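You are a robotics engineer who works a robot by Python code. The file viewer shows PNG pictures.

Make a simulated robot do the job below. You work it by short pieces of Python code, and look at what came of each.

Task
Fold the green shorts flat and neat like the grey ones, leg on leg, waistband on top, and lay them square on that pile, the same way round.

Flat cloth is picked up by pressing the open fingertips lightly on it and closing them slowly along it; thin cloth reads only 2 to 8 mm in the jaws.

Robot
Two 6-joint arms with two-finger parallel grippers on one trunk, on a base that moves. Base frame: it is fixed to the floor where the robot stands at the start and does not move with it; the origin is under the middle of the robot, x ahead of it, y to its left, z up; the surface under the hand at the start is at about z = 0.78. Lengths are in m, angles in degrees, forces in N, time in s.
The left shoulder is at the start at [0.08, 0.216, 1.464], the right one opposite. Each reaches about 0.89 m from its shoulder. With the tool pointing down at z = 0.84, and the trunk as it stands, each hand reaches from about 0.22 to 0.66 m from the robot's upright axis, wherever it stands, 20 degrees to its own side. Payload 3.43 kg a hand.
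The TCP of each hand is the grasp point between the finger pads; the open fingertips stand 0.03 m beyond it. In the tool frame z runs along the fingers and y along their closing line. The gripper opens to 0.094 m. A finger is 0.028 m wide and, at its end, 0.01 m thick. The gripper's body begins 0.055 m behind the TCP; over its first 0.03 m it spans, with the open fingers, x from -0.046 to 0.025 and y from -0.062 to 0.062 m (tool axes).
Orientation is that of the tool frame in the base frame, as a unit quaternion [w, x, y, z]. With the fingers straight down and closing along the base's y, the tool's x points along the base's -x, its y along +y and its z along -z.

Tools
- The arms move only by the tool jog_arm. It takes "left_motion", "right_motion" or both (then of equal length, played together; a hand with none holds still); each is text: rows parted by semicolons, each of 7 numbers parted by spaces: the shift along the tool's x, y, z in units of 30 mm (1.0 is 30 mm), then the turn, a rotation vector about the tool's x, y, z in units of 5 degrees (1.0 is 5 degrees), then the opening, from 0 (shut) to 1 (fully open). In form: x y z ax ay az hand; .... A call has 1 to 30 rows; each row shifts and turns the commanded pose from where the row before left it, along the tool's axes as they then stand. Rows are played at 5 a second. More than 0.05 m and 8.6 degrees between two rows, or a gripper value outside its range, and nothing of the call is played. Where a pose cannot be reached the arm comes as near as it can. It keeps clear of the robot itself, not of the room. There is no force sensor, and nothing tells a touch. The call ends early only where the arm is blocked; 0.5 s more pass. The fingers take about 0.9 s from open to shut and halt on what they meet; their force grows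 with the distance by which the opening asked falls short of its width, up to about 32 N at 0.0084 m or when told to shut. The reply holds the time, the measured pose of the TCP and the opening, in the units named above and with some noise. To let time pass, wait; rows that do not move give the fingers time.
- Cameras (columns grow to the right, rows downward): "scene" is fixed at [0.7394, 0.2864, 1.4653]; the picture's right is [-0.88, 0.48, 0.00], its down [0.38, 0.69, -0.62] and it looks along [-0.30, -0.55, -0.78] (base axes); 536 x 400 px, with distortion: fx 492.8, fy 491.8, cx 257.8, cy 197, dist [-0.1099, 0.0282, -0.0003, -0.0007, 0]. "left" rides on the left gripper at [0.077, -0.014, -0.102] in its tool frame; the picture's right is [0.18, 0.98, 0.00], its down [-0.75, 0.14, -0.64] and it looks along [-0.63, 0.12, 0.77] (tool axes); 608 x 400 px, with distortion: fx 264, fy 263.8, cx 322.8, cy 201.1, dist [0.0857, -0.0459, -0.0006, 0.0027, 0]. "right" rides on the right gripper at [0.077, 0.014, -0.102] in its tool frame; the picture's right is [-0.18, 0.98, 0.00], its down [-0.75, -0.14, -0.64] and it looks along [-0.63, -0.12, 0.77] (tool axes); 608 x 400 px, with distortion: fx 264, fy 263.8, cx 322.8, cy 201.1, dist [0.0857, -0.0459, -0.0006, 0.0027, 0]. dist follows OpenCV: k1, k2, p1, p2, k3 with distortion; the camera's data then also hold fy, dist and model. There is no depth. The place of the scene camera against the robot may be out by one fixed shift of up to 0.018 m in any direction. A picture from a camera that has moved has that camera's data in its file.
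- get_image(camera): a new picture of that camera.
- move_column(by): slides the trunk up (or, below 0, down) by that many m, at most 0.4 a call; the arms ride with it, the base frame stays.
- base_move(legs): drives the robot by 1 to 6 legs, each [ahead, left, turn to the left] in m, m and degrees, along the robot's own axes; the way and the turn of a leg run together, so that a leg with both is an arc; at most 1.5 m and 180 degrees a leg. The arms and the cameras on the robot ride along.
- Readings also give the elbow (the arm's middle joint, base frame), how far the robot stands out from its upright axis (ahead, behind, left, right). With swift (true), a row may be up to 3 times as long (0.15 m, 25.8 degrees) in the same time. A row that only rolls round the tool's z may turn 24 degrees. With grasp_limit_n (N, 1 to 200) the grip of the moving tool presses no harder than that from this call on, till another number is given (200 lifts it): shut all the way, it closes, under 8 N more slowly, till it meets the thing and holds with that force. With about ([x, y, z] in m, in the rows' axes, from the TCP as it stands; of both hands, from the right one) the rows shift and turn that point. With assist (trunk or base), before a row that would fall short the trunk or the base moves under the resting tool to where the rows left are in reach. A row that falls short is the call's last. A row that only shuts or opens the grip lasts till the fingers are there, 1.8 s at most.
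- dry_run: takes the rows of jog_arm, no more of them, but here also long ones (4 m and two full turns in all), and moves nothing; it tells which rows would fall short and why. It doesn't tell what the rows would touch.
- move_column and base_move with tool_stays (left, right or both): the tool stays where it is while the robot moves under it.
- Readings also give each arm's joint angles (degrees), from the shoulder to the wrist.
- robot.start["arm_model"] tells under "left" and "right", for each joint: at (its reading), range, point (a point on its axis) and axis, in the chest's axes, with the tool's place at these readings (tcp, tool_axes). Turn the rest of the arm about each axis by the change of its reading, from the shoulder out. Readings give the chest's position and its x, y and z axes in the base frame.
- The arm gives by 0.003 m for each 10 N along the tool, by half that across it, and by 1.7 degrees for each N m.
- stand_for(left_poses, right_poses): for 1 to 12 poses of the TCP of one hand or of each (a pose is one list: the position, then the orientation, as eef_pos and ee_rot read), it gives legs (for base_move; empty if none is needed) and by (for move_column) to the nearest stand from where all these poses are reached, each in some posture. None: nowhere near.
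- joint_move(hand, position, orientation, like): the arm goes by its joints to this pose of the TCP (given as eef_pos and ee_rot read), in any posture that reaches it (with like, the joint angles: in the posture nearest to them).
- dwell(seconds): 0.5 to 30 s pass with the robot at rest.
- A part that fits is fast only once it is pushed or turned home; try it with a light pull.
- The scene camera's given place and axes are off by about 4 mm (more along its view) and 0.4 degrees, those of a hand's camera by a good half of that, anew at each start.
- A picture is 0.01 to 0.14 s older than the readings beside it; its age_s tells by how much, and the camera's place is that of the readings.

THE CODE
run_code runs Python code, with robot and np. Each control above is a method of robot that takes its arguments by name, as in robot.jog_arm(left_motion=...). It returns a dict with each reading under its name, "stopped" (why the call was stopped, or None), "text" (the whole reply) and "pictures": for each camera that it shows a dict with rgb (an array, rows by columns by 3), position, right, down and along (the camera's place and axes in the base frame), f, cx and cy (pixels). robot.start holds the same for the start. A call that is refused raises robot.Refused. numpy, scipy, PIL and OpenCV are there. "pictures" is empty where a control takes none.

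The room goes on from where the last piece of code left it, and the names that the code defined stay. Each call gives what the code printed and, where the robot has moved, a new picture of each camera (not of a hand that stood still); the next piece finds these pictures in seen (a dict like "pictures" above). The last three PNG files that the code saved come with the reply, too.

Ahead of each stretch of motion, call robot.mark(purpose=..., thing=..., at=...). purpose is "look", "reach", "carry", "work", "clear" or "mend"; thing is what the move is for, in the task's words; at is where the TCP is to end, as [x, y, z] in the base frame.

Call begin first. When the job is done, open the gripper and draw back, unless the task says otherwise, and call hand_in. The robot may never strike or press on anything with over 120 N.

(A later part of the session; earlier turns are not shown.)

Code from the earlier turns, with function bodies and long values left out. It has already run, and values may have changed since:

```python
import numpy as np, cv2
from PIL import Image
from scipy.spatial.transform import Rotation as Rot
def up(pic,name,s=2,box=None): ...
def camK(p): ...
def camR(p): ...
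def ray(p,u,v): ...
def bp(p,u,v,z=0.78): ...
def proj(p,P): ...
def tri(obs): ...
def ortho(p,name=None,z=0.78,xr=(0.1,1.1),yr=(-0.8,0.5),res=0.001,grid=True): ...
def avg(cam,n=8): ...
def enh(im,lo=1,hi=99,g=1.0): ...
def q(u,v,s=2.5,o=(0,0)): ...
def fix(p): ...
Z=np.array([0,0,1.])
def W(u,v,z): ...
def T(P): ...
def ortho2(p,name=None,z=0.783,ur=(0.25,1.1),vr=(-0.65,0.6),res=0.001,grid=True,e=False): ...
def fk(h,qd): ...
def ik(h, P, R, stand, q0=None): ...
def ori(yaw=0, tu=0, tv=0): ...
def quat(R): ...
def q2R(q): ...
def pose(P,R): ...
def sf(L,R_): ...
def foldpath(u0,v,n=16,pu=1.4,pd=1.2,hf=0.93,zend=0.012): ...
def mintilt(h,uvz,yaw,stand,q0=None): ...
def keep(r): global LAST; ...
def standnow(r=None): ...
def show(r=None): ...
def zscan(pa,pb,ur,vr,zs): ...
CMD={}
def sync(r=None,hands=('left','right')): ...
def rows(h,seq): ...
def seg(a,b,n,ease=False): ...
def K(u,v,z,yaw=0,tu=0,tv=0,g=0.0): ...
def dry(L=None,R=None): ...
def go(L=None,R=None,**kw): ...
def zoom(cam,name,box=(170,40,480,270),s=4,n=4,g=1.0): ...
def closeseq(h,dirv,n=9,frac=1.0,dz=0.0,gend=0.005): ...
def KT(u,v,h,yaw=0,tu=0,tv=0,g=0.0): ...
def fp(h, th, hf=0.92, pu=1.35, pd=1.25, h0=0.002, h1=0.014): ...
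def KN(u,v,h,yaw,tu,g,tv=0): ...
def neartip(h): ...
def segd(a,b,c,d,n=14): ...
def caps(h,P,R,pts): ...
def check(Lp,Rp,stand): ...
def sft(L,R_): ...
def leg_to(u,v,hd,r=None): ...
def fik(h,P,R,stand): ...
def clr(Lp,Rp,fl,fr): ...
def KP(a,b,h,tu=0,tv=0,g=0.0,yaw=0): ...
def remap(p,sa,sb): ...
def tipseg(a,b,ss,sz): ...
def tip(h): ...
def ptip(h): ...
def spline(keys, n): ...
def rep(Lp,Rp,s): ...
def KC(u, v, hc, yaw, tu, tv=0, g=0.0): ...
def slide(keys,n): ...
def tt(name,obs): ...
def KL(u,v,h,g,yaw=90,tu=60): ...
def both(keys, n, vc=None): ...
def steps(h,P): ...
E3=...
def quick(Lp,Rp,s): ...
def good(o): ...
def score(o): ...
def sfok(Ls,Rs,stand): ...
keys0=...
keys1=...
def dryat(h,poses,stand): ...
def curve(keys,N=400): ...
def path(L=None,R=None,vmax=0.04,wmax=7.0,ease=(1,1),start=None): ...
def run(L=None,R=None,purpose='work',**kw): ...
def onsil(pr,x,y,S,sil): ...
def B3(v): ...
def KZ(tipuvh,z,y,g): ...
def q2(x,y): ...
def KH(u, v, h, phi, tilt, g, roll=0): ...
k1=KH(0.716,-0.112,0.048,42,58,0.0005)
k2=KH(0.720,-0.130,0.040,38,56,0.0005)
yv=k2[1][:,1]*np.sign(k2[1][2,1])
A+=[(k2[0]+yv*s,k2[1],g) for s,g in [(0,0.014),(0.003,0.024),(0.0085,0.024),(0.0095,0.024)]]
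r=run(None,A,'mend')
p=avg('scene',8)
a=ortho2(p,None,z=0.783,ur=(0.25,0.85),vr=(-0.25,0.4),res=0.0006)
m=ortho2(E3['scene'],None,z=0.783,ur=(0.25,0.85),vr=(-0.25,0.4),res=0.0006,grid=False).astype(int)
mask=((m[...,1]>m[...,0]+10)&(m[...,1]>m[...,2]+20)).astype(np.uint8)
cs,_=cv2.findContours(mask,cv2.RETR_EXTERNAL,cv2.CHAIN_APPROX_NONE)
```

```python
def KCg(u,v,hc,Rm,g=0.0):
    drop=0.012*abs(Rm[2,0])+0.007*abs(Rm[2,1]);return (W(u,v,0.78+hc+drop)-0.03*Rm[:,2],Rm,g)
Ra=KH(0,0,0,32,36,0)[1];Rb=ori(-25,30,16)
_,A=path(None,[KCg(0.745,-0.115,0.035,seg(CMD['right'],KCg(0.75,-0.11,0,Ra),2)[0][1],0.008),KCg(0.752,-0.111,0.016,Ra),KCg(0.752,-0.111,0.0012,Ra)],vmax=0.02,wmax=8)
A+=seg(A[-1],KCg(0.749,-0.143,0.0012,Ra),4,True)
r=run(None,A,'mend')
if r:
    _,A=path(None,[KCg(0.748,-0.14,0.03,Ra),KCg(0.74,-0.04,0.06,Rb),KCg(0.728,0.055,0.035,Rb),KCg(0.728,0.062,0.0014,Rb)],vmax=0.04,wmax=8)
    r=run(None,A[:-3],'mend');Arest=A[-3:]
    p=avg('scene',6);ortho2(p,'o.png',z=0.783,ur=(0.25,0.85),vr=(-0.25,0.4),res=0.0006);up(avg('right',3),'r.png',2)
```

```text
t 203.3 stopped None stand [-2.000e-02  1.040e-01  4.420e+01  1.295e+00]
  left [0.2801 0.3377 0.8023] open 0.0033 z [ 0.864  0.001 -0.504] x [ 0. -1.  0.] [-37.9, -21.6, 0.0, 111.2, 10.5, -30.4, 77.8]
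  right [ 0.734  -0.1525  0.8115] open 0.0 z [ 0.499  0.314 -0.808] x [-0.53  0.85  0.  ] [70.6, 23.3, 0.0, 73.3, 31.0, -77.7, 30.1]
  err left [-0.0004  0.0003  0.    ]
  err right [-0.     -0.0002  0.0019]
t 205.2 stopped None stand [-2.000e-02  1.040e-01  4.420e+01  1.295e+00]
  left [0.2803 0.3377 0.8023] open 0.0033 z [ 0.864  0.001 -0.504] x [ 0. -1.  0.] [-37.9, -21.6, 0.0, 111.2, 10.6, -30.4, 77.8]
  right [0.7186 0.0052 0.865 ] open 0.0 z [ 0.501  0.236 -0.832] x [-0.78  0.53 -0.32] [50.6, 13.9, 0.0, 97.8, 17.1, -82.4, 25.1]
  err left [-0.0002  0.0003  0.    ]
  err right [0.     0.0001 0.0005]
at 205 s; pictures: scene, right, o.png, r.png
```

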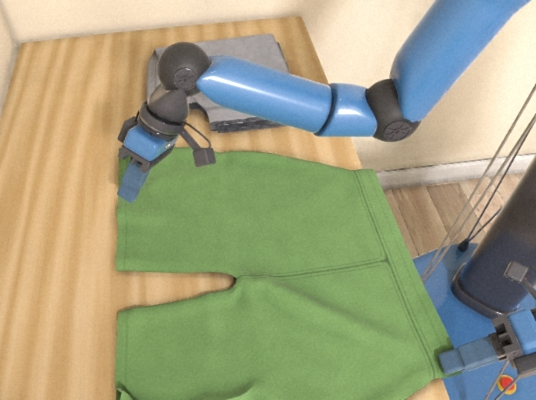

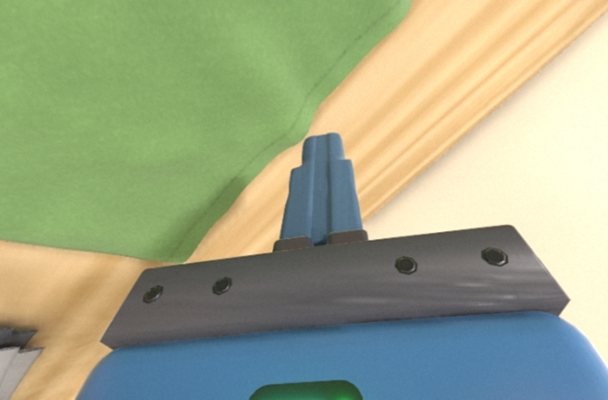

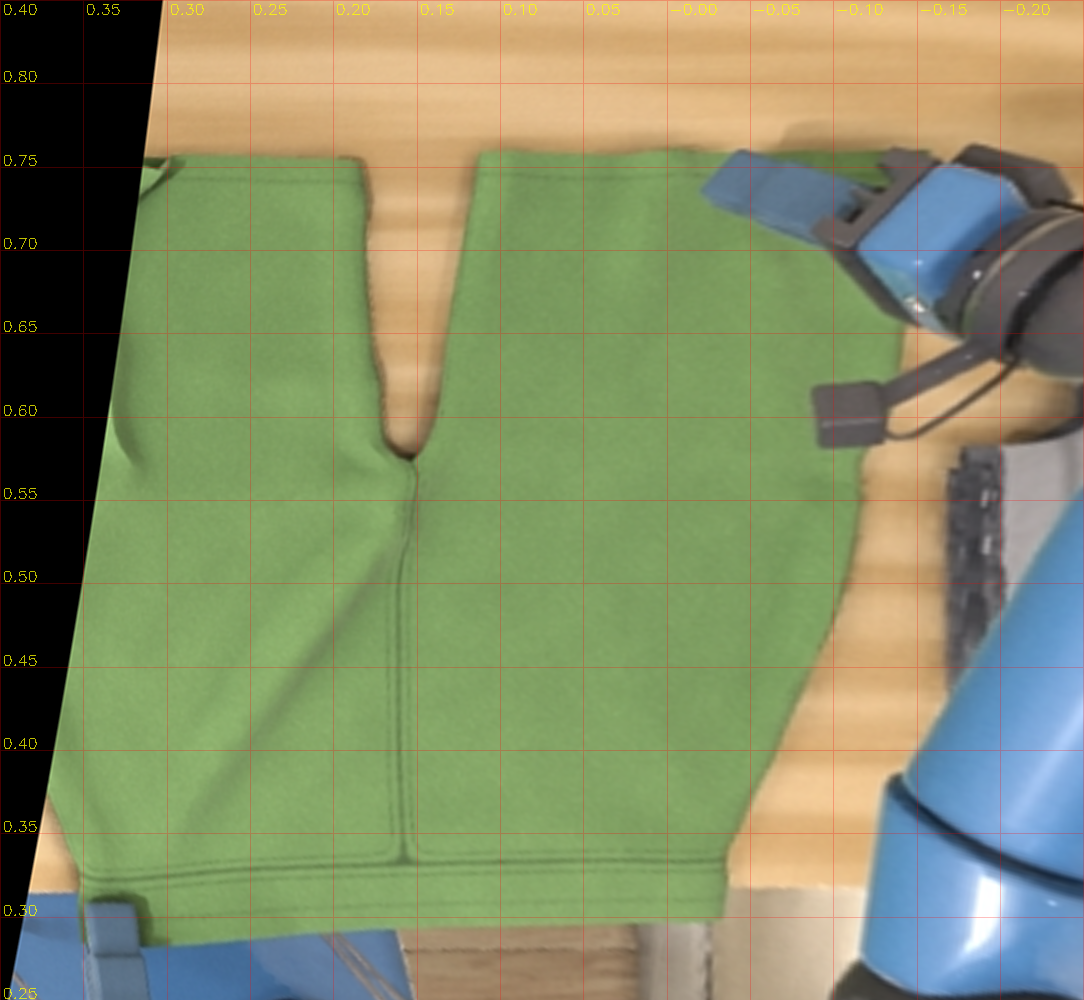

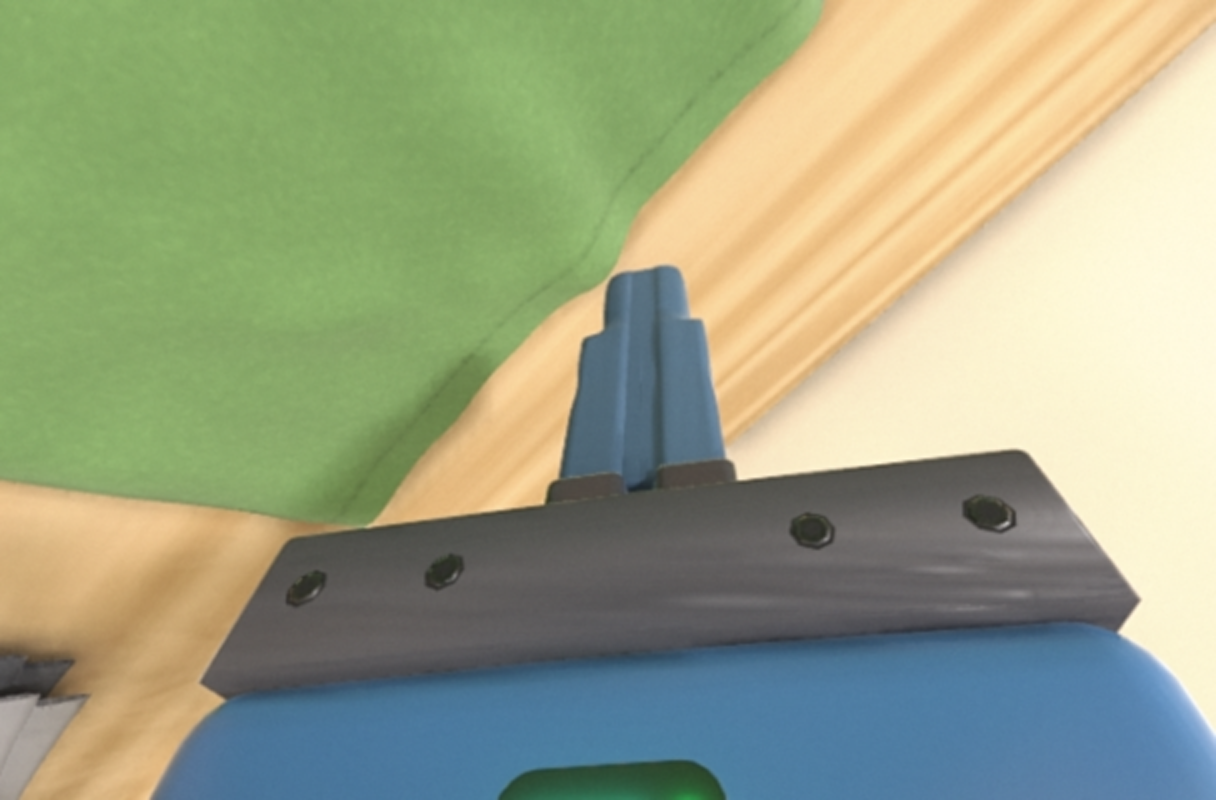

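```python
F0=p
_,A=path(None,[KT(0.73,0.2,0.12,-10,28,16,g=0.02),KT(0.70,0.385,0.125,0,24,18,g=0.04)],vmax=0.045,wmax=8)
r=run(None,A,'reach')
if r:
    F1={c:avg(c,6) for c in ['scene','right']}
    up(F1['right'],'r.png',2.5);ortho2(F1['right'],'o.png',z=0.783,ur=(0.5,0.85),vr=(0.15,0.6),res=0.0004)
```

```text
t 208.4 stopped None stand [-2.000e-02  1.040e-01  4.420e+01  1.295e+00]
  left [0.2803 0.3377 0.8022] open 0.0033 z [ 0.864  0.001 -0.504] x [ 0. -1.  0.] [-37.9, -21.6, 0.0, 111.2, 10.5, -30.4, 77.8]
  right [0.6874 0.3767 0.9312] open 0.0435 z [ 0.406  0.286 -0.868] x [-0.91  0.12 -0.39] [7.2, 31.3, 0.0, 84.4, -1.0, -85.9, 40.6]
  err left [-0.0002  0.0003 -0.0001]
  err right [-0.0004  0.0002  0.0001]
at 208 s; pictures: scene, right, r.png, o.png
```

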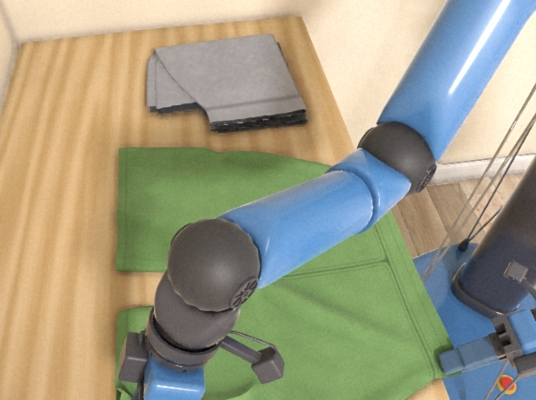

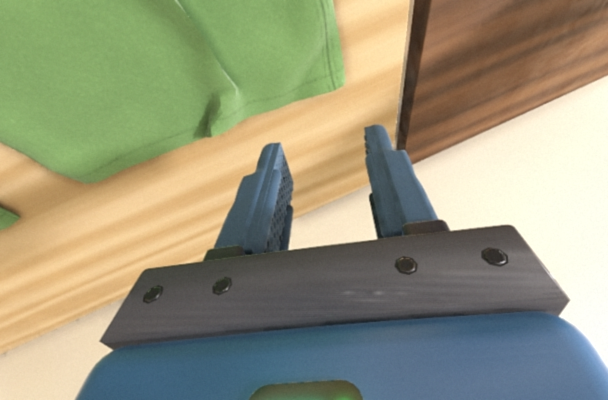

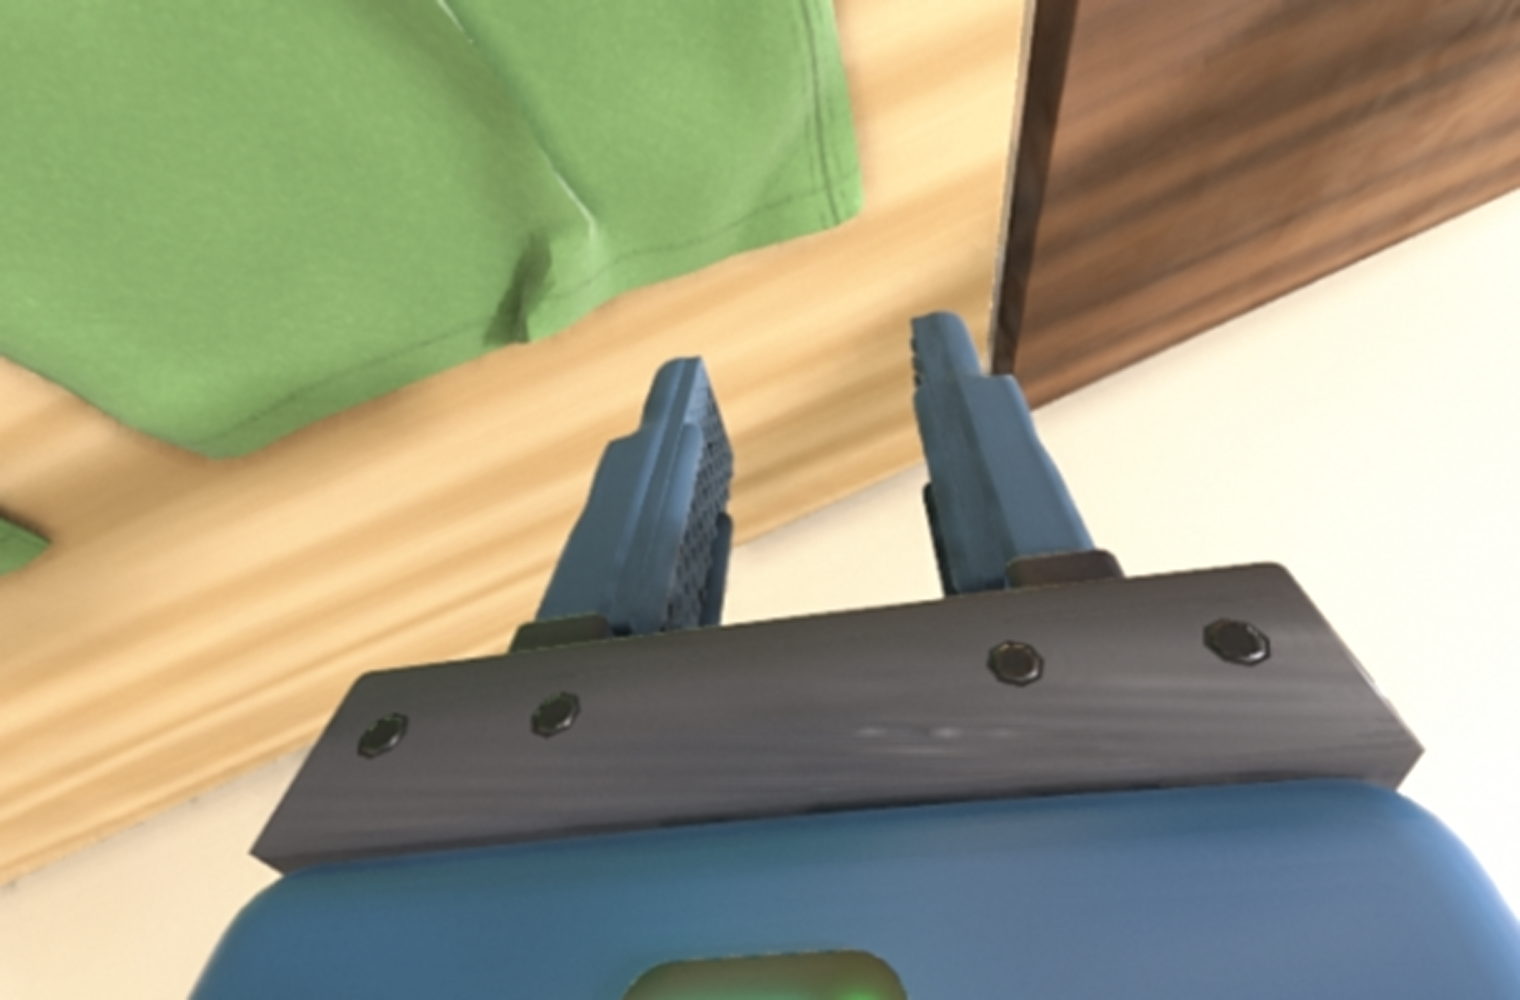

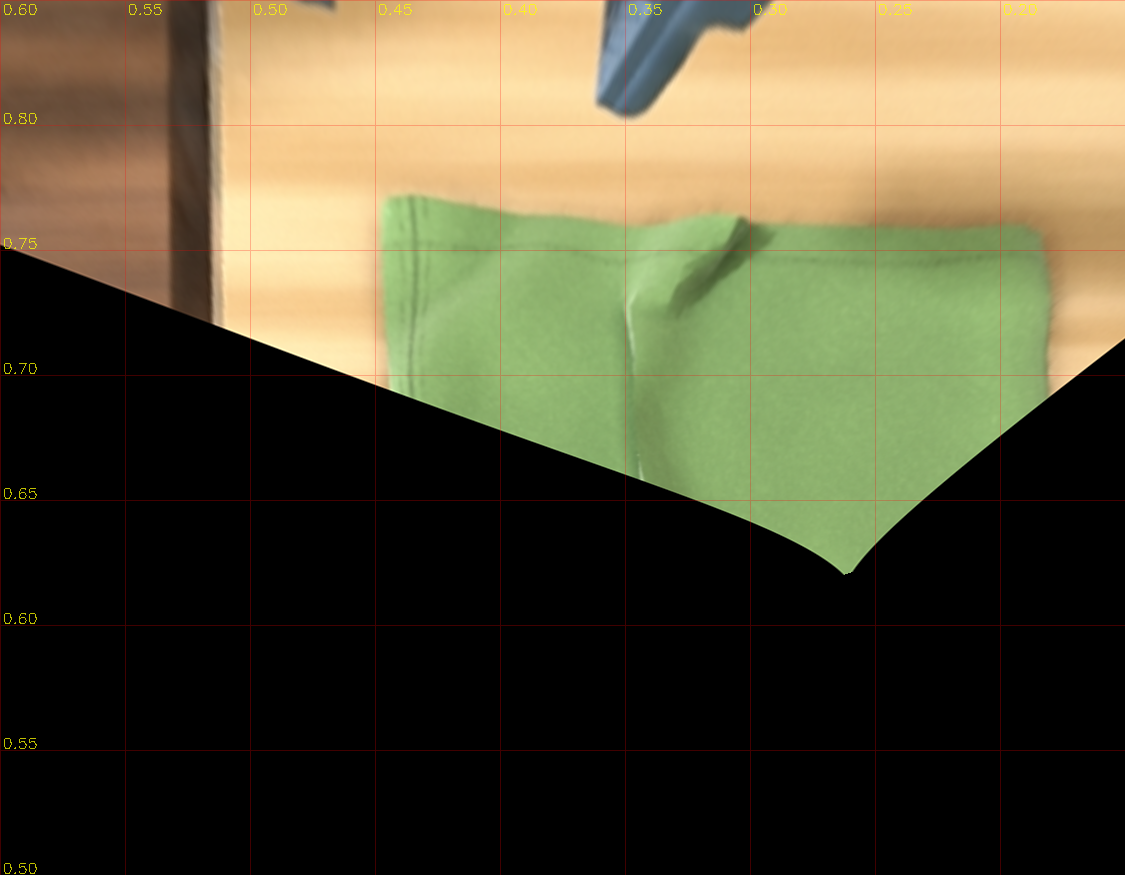

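```python
Rs_=ori(0,28,0)
_,A=path(None,[KCg(0.708,0.345,0.055,ori(0,27,6),0.058),KCg(0.712,0.329,0.015,Rs_,0.058),KCg(0.712,0.329,0.0016,Rs_,0.058)],vmax=0.03,wmax=8)
for i,g in enumerate([0.064,0.070,0.076,0.082,0.088,0.093,0.093]):
    A.append(KCg(0.712,0.329+min(max(i-0.5,0),5.5)/5.5*0.0175,0.0016,Rs_,g))
r=run(None,A,'mend')
if r:
    F2={c:avg(c,4) for c in ['scene','right']};up(F2['right'],'r.png',2.5)
```

```text
t 211.8 stopped None stand [-2.000e-02  1.040e-01  4.420e+01  1.295e+00]
  left [0.2802 0.3375 0.8024] open 0.0033 z [ 0.864  0.001 -0.504] x [ 0. -1.  0.] [-37.9, -21.6, 0.0, 111.2, 10.5, -30.4, 77.8]
  right [0.6974 0.3463 0.8149] open 0.0927 z [ 0.473 -0.004 -0.881] x [-0.88  0.   -0.47] [4.5, 30.9, 0.0, 64.3, -18.5, -73.8, 41.5]
  err left [-0.0004  0.0001  0.0001]
  err right [-0.0005 -0.0002  0.0012]
at 212 s; pictures: scene, right, r.png
```

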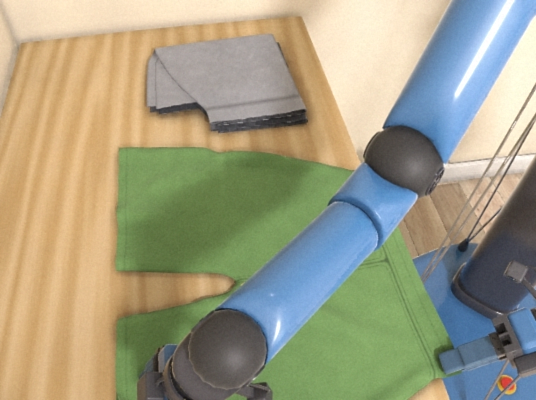

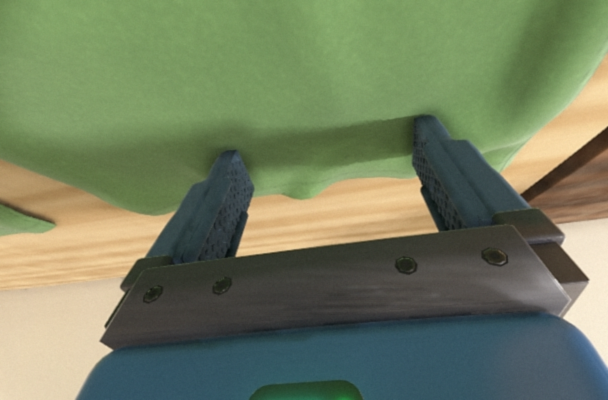

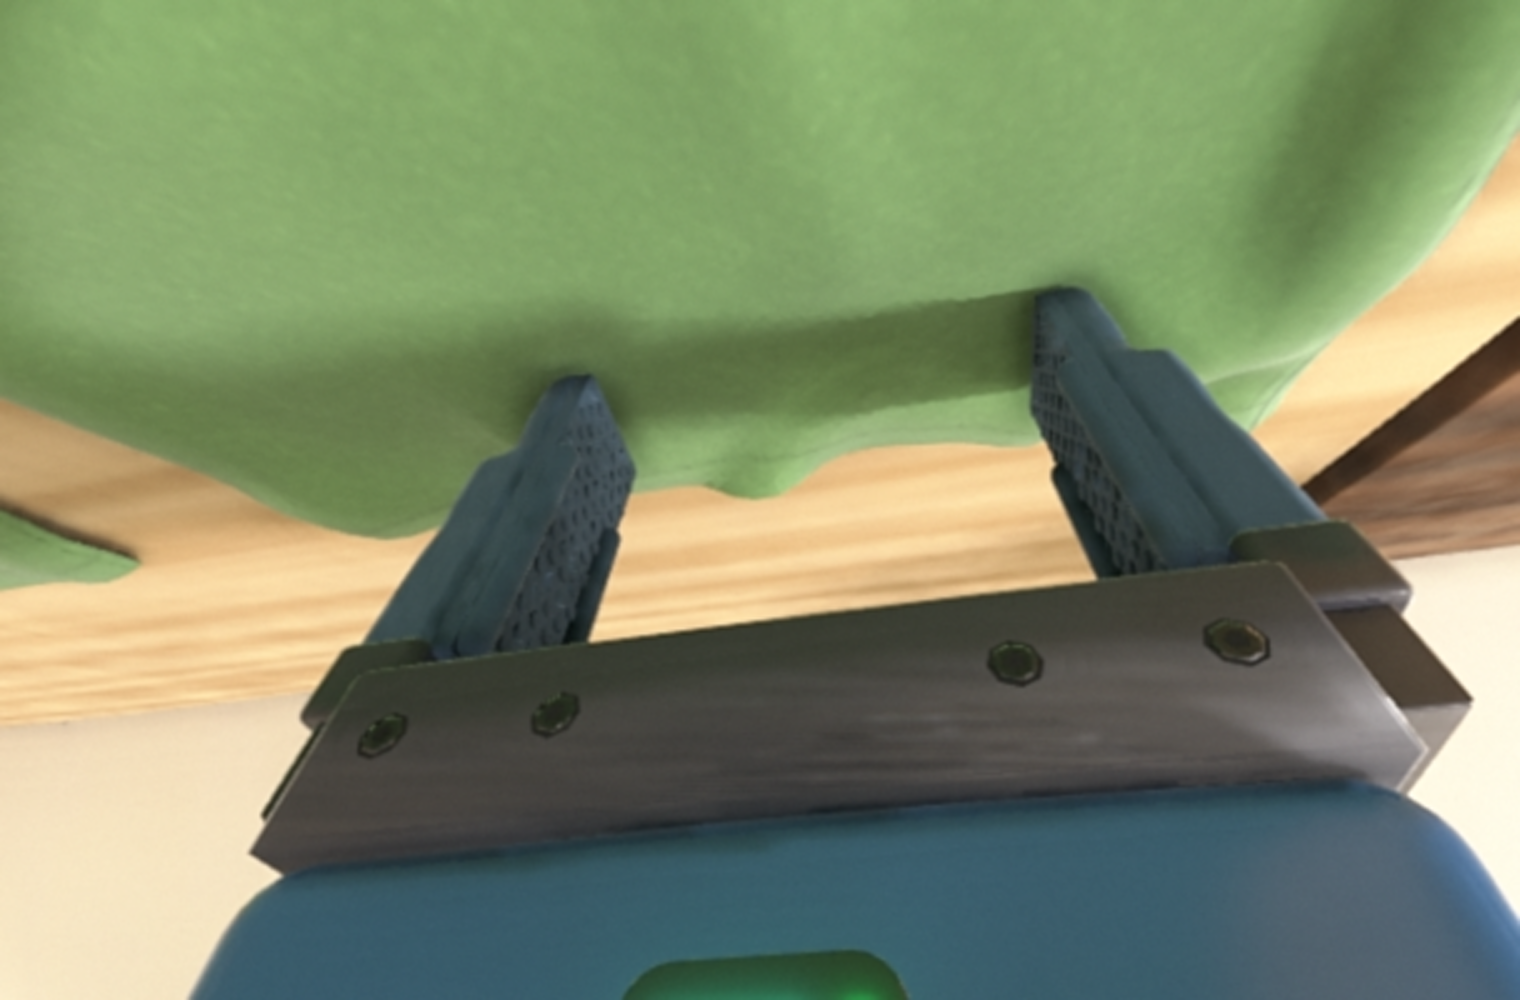

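```python
_,A=path(None,[KT(0.712,0.36,0.04,0,29,4,g=0.085),KT(0.715,0.44,0.065,0,31,16,g=0.05)],vmax=0.04,wmax=8)
r=run(None,A,'reach')
if r:
    F3={c:avg(c,6) for c in ['scene','right','left']}
    up(F3['right'],'r.png',2.5);ortho2(F3['right'],'o.png',z=0.783,ur=(0.6,0.85),vr=(0.25,0.56),res=0.0003)
    zoom('left','l.png',box=(160,0,330,170),s=6,n=8)
```

```text
t 213.4 stopped None stand [-2.000e-02  1.040e-01  4.420e+01  1.295e+00]
  left [0.2804 0.3375 0.8023] open 0.0033 z [ 0.864  0.001 -0.504] x [ 0. -1.  0.] [-37.9, -21.6, 0.0, 111.2, 10.5, -30.5, 77.8]
  right [0.6996 0.4328 0.8698] open 0.0495 z [ 0.515  0.238 -0.823] x [-0.86  0.14 -0.5 ] [1.2, 34.9, 0.0, 65.3, -11.1, -67.3, 48.7]
  err left [-0.0002  0.0002  0.    ]
  err right [ 0.     -0.0001  0.0001]
at 213 s; pictures: scene, right, r.png, o.png, l.png
```

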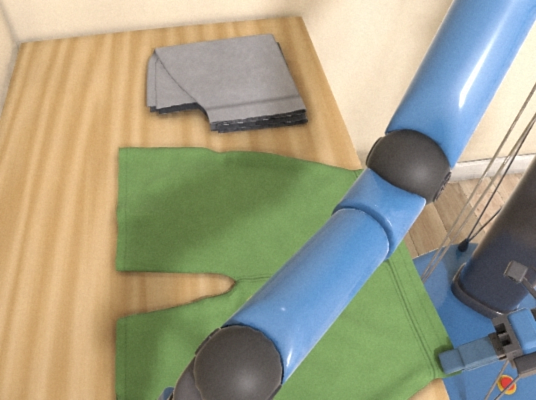

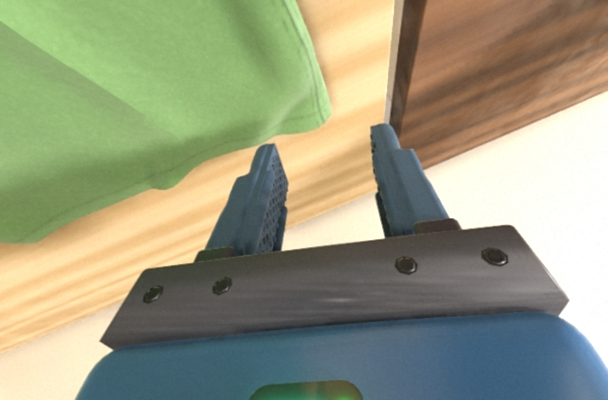

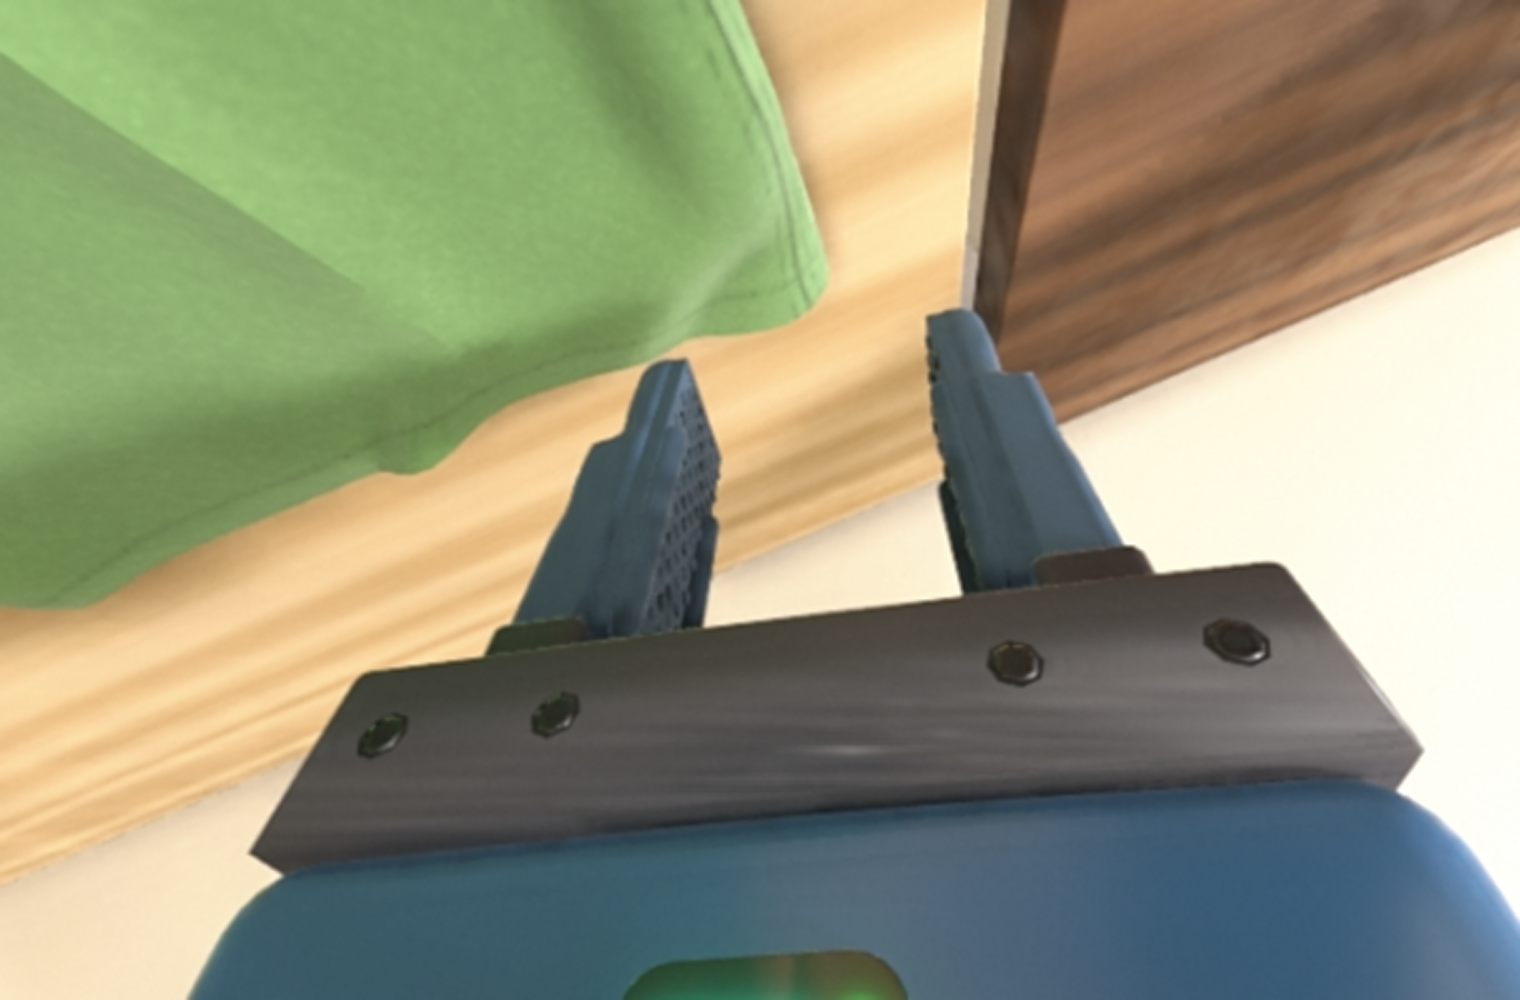

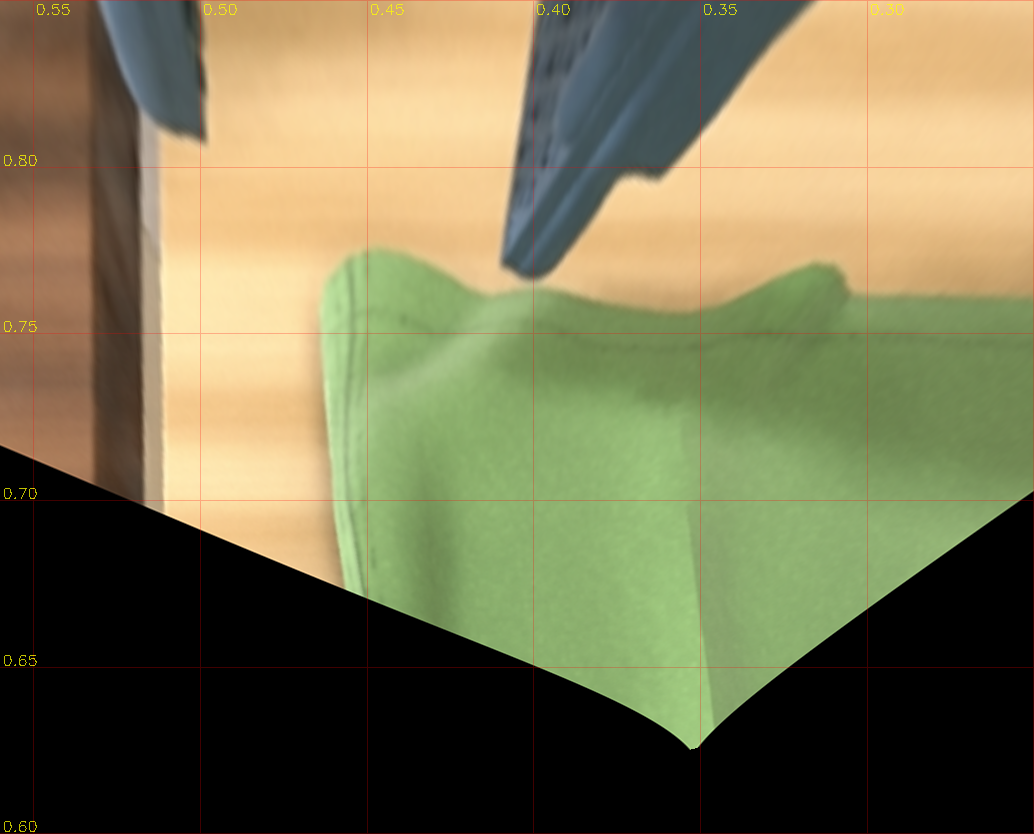

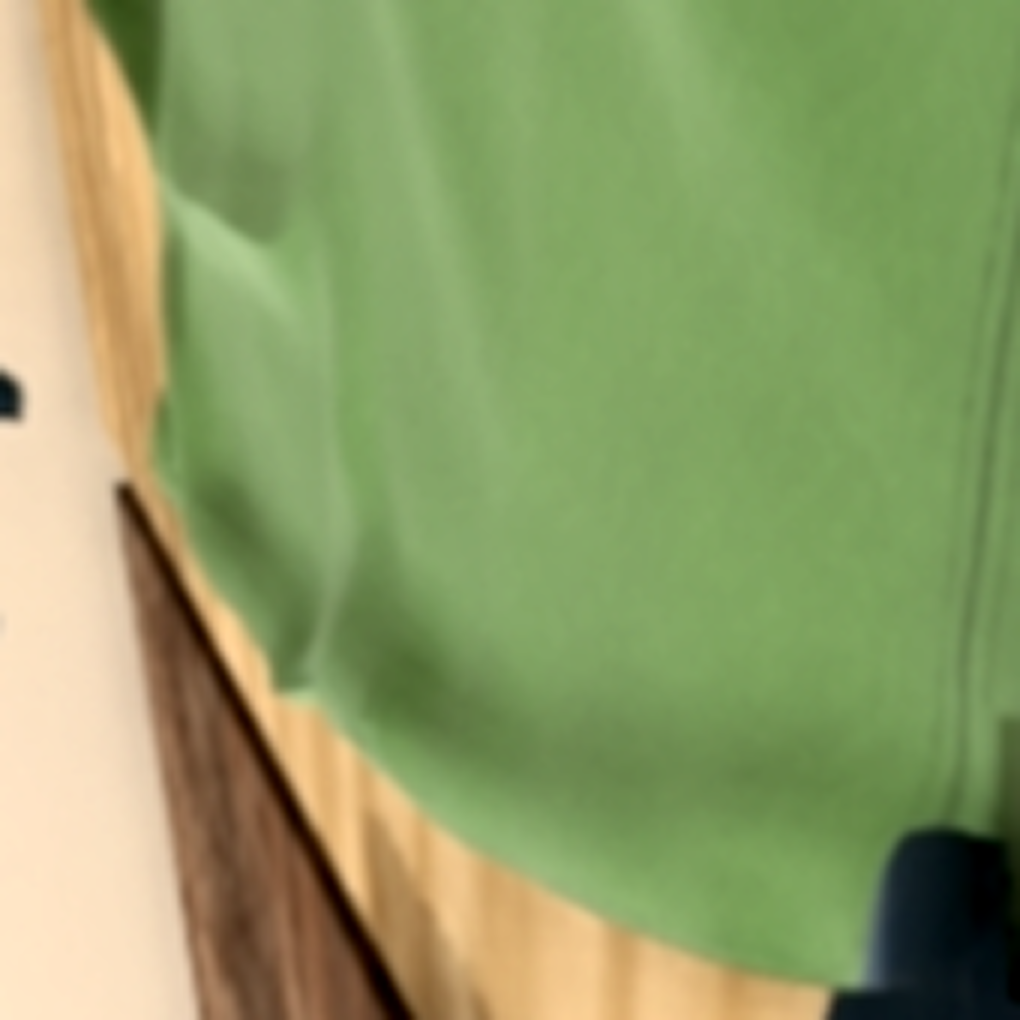

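```python
for tu,tv,u in [(36,3,0.738),(40,4,0.736),(40,7,0.732)]:
    k=KCg(u,0.45,0.0014,ori(0,tu,tv),0.03);print(tu,tv,u);dry(None,[k])
    for cz in (1.295,1.25): 
        o=quick(CMD['left'],k,(*standnow()[:3],cz));print('  ',cz,None if o is None else {a:round(float(x),3) for a,x in o.items()})
S0n=(*standnow()[:3],1.25);S1=(-0.07,-0.115,29,1.25)
for s,ks in [(S0n,keys0[2:]),(S1,keys1)]:
    for a,b in ks:
        o=quick(a,b,s);print(None if o is None else {k:round(float(x),2) for k,x in o.items()},sfok([a],None,s));rep(a,b,s)
```

```text
36 3 0.738
every row is in reach
   1.295 None
   1.25 {'c': 0.157, 'jl': -38.238, 'jr': 2.312, 'Dl': 0.408, 'Dr': 0.658, 'rad': 0.261, 'pl': 38.217, 'pr': 63.464}
40 4 0.736
every row is in reach
   1.295 {'c': 0.172, 'jl': -38.238, 'jr': 3.193, 'Dl': 0.446, 'Dr': 0.672, 'rad': 0.261, 'pl': 30.357, 'pr': 52.443}
   1.25 {'c': 0.145, 'jl': -38.238, 'jr': 3.193, 'Dl': 0.408, 'Dr': 0.651, 'rad': 0.261, 'pl': 38.217, 'pr': 61.798}
40 7 0.732
every row is in reach
   1.295 {'c': 0.164, 'jl': -38.238, 'jr': 2.855, 'Dl': 0.446, 'Dr': 0.663, 'rad': 0.261, 'pl': 30.357, 'pr': 52.712}
   1.25 {'c': 0.138, 'jl': -38.238, 'jr': 2.855, 'Dl': 0.408, 'Dr': 0.643, 'rad': 0.261, 'pl': 38.217, 'pr': 61.406}
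{'c': 0.1, 'jl': -47.67, 'jr': -7.18, 'Dl': 0.33, 'Dr': 0.53, 'rad': 0.24, 'pl': 72.04, 'pr': 93.04} ([], 0.0)
True 0.129 [-48. -14.   0. 136.  -3. -72.   3.] [  7.  36.   0.  91. -13. -93.  35.] elb [-0.16  0.32  0.89] [0.38 0.15 0.98]
{'c': 0.11, 'jl': -49.67, 'jr': -11.21, 'Dl': 0.33, 'Dr': 0.53, 'rad': 0.25, 'pl': 82.73, 'pr': 86.08} ([], 0.0)
True 0.139 [-50.  -9.   0. 134. -15. -83.  17.] [ 11.  36.   0.  90.   5. -86.  26.] elb [-0.12  0.12  0.89] [ 0.33 -0.19  0.98]
{'c': 0.15, 'jl': -54.77, 'jr': -29.23, 'Dl': 0.41, 'Dr': 0.6, 'rad': 0.26, 'pl': 82.6, 'pr': 71.9} ([], 0.0)
True 0.159 [-55.  -5.   0. 120. -15. -83. -67.] [ 29.  30.   0.  68.  33. -72.   5.] elb [-0.1   0.11  0.89] [ 0.32 -0.27  0.95]
at 213 s; pictures: scene
```

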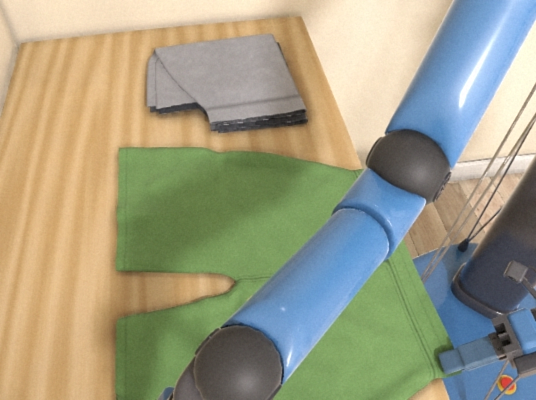

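```python
Rq=ori(0,40,4)
_,A=path(None,[KCg(0.731,0.454,0.02,Rq,0.034),KCg(0.734,0.454,0.0021,Rq,0.034)],vmax=0.025,wmax=8)
for i,g in enumerate([0.029,0.024,0.019,0.014,0.010,0.006,0.002,0.002]):
    A.append(KCg(0.734,0.454-0.006*min(i,6)/6,0.0021-0.0009*min(i,6)/6,Rq,g))
r=run([CMD['left']]*len(A),A,'reach')
if r:
    F4={c:avg(c,6) for c in ['right']};up(F4['right'],'r.png',4,(180,20,460,240))
```

```text
t 217.0 stopped None stand [-2.000e-02  1.040e-01  4.420e+01  1.295e+00]
  left [0.28   0.3375 0.8024] open 0.0033 z [ 0.864  0.001 -0.504] x [ 0. -1.  0.] [-37.9, -21.6, 0.0, 111.2, 10.5, -30.4, 77.8]
  right [0.7144 0.4474 0.8138] open 0.0027 z [ 0.646  0.053 -0.762] x [-0.76  0.04 -0.64] [-3.3, 44.4, 0.0, 35.4, -33.4, -53.0, 63.0]
  err left [-0.0005  0.0001  0.0001]
  err right [-0.0004  0.001   0.0015]
at 217 s; pictures: scene, right, r.png
```

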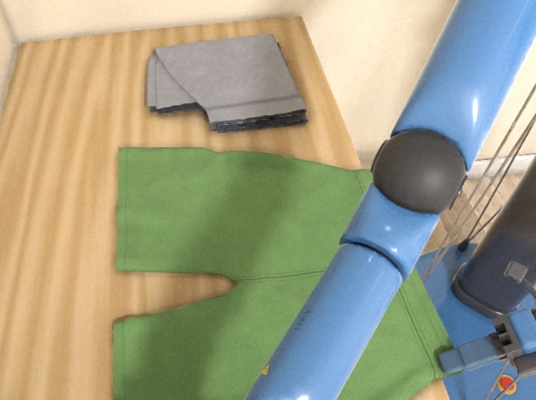

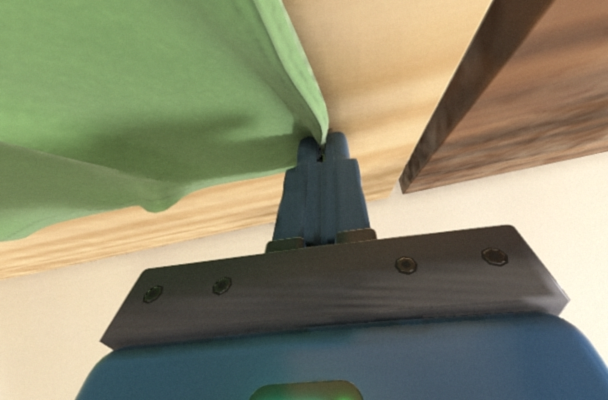

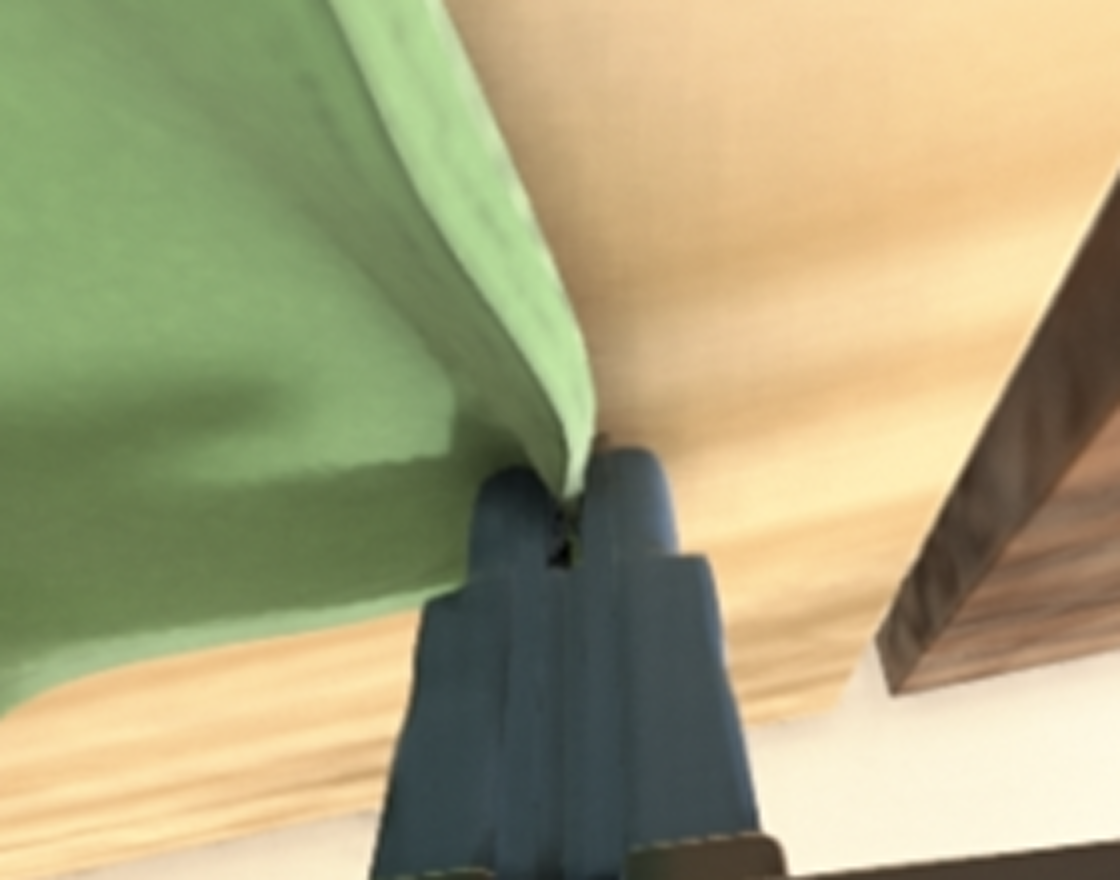

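```python
def yawz(p,deg):
    Rz=Rot.from_euler('z',np.radians(deg)).as_matrix();t=p[0]+0.03*p[1][:,2];Rm=Rz@p[1];return (t-0.03*Rm[:,2],Rm,p[2])
def tipof(p): return T(p[0]+0.03*p[1][:,2])-[0,0,.78]
S0=standnow();rot=-10
Lu=yawz(KT(0.313,0.287,0.092,0,58),-rot/2-6);Ru=yawz(KT(0.731,0.310,0.218,0,40,8),-rot/2)
c,s=np.cos(np.radians(rot)),np.sin(np.radians(rot));rel=tipof(Lu)[:2]-np.array(S0[:2]);rel=np.array([c*rel[0]-s*rel[1],s*rel[0]+c*rel[1]])
S1=(*(np.array([0.317,0.032])-rel),S0[2]+rot,S0[3]);print('S1',np.round(S1,3))
Ld,Rd=remap(Lu,S0,S1),remap(Ru,S0,S1);print(tipof(Ld).round(3),tipof(Rd).round(3))
Lk=[yawz(KT(0.309,0.322,0.05,50,60),0),Lu];Rk=[KT(0.734,0.425,0.06,0,40,6),KT(0.733,0.37,0.15,0,40,8),Ru]
Lk=[KT(0.308,0.328,0.036,62,60),KT(0.311,0.309,0.066,31,59),Lu]
cm={'left':CMD['left'],'right':(CMD['right'][0],CMD['right'][1],0.0)}
LA,RA=path(Lk,Rk,vmax=0.03,wmax=7.5,start=cm);print(len(LA),steps('left',LA));dry(LA,RA)
for tuL in (50,42,35):
    Le=KT(0.320,-0.017,0.016,-90,tuL);Re=KT(0.738,-0.139,0.018,0,28,38)
    o=quick(Le,Re,S1);print(tuL,{k:round(float(x),2) for k,x in o.items()});rep(Le,Re,S1)
    print(dryat('left',[Ld,KT(0.319,0.005,0.055,-45,(58+tuL)/2),Le],S1));print(dryat('right',[Rd,KT(0.737,-0.09,0.10,0,33,25),Re],S1))
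```

```text
S1 [-0.043 -0.09  34.2    1.295]
[0.317 0.032 0.092] [ 0.733 -0.018  0.218]
14 (np.float64(0.0089), np.float64(7.5))
every row is in reach
50 {'c': 0.14, 'jl': -66.45, 'jr': -39.31, 'Dl': 0.45, 'Dr': 0.59, 'rad': 0.2, 'pl': 57.47, 'pr': 69.02}
True 0.151 [-66. -12.   0. 111. -29. -57. -51.] [ 39.  21.   0.  74.  39. -69.  -1.] elb [-0.13  0.15  0.93] [ 0.31 -0.24  0.97]
left hand would fall short: row 2, 3 (row 2: the arm would meet the robot's body; short by 0.004 m and 4.0 degrees; no clear posture reaches the last pose from here; it does with the base -0.1 m ahead and 0.0 to the left; it does with the tool turned by [-9.0, -9.0, -8.0] degrees about the base axes; with assist the robot looks for a place from which the rows are in reach)
every row is in reach
42 {'c': 0.13, 'jl': -64.14, 'jr': -39.31, 'Dl': 0.44, 'Dr': 0.59, 'rad': 0.22, 'pl': 67.17, 'pr': 69.02}
True 0.142 [-64.  -8.   0. 112. -21. -67. -58.] [ 39.  21.   0.  74.  39. -69.  -1.] elb [-0.11  0.14  0.93] [ 0.31 -0.24  0.97]
left hand would fall short: row 3 (row 3: the arm would meet the robot's body; short by 0.031 m and 33.0 degrees; no clear posture reaches the last pose from here; it does with the base -0.1 m ahead and 0.0 to the left; it does with the tool turned by [-10.0, -9.0, -7.0] degrees about the base axes; with assist the robot looks for a place from which the rows are in reach)
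every row is in reach
35 {'c': 0.13, 'jl': -62.14, 'jr': -39.31, 'Dl': 0.44, 'Dr': 0.59, 'rad': 0.24, 'pl': 75.76, 'pr': 69.02}
True 0.134 [-62.  -5.   0. 112. -16. -76. -62.] [ 39.  21.   0.  74.  39. -69.  -1.] elb [-0.09  0.13  0.93] [ 0.31 -0.24  0.97]
left hand would fall short: row 3 (row 3: the arm would meet the robot's body; short by 0.026 m and 28.0 degrees; no clear posture reaches the last pose from here; it does with the base -0.1 m ahead and 0.0 to the left; it does with the tool turned by [-10.0, -9.0, -6.0] degrees about the base axes; with assist the robot looks for a place from which the rows are in reach)
every row is in reach
at 217 s; pictures: scene
```

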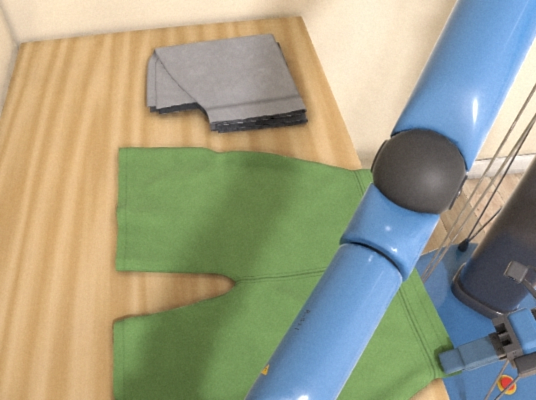

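```python
def plan_ride(rot,vend,uend=0.317):
    c,s=np.cos(np.radians(rot)),np.sin(np.radians(rot));rel=tipof(Lu)[:2]-np.array(S0[:2]);rel=np.array([c*rel[0]-s*rel[1],s*rel[0]+c*rel[1]])
    return (*(np.array([uend,vend])-rel),S0[2]+rot,S0[3])
Lu=yawz(KT(0.313,0.295,0.085,0,55),-3);Ru=yawz(KT(0.731,0.320,0.212,0,40,8),5)
for rot,vend in [(-10,0.022),(-12,0.018)]:
    S1=plan_ride(rot,vend,0.312);Ld,Rd=remap(Lu,S0,S1),remap(Ru,S0,S1);print(np.round(S1,3),tipof(Ld).round(3),tipof(Rd).round(3))
    for tuL,tv,yz in [(45,0,0),(35,0,0),(45,-10,-5),(35,-12,0),(50,0,-12)]:
        Le=yawz(KT(0.320,-0.017,0.016,-90,tuL,tv),yz);m=seg(Ld,Le,3)
        print('  ',tuL,tv,yz,dryat('left',[Ld]+m,S1)[:130])
```

```text
[-0.049 -0.108 34.2    1.295] [0.312 0.022 0.085] [ 0.728 -0.026  0.212]
   45 0 0 every row is in reach
   35 0 0 every row is in reach
   45 -10 -5 every row is in reach
   35 -12 0 every row is in reach
   50 0 -12 every row is in reach
[-0.053 -0.099 32.2    1.295] [0.312 0.018 0.085] [ 0.726 -0.044  0.212]
   45 0 0 every row is in reach
   35 0 0 every row is in reach
   45 -10 -5 every row is in reach
   35 -12 0 every row is in reach
   50 0 -12 every row is in reach
at 217 s; pictures: scene
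```

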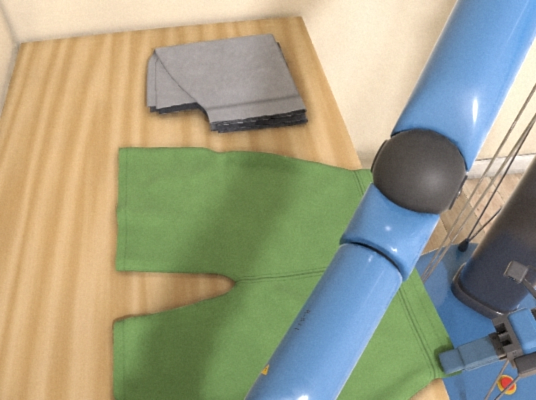

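```python
S1=plan_ride(-10,0.022,0.312)
Lk=[KT(0.308,0.330,0.034,61,58),KT(0.311,0.314,0.062,29,56),Lu];Rk=[KT(0.734,0.428,0.06,0,40,6),KT(0.733,0.378,0.145,2,40,8),Ru]
cm={'left':CMD['left'],'right':(CMD['right'][0],CMD['right'][1],0.0)}
LA,RA=path(Lk,Rk,vmax=0.03,wmax=7.5,start=cm)
r=run(None,[cm['right']],'reach')
if r and r['right_opening']>0.0015:
    r=run(LA,RA,'work')
    if r:
        F5={c:avg(c,3) for c in ['scene','right','left']};up(F5['scene'],'s.png',2);up(F5['right'],'r.png',1.5);up(F5['left'],'l.png',1.5)
```

```text
t 217.8 stopped None stand [-2.000e-02  1.040e-01  4.420e+01  1.295e+00]
  left [0.28   0.3376 0.8024] open 0.0033 z [ 0.864  0.001 -0.504] x [ 0. -1.  0.] [-37.9, -21.6, 0.0, 111.2, 10.5, -30.4, 77.8]
  right [0.7142 0.447  0.8139] open 0.0021 z [ 0.647  0.055 -0.761] x [-0.76  0.04 -0.65] [-3.3, 44.0, 0.0, 36.1, -33.4, -53.0, 62.9]
  err left [-0.0005  0.0002  0.0001]
  err right [-0.0005  0.0006  0.0016]
t 221.2 stopped None stand [-2.000e-02  1.040e-01  4.420e+01  1.295e+00]
  left [0.2886 0.2964 0.8819] open 0.0033 z [ 0.818 -0.044 -0.573] x [-0.57  0.03 -0.82] [-46.2, -18.4, 0.0, 125.9, 1.0, -52.5, -1.3]
  right [0.712  0.3152 1.014 ] open 0.0021 z [ 0.631  0.164 -0.758] x [-0.77  0.02 -0.64] [9.1, 29.8, 0.0, 99.0, -13.3, -89.9, 28.2]
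  err left [ 0.0002  0.0001 -0.0003]
  err right [-0.      0.0001 -0.0008]
at 222 s; pictures: scene, right, left, s.png, r.png, l.png
```

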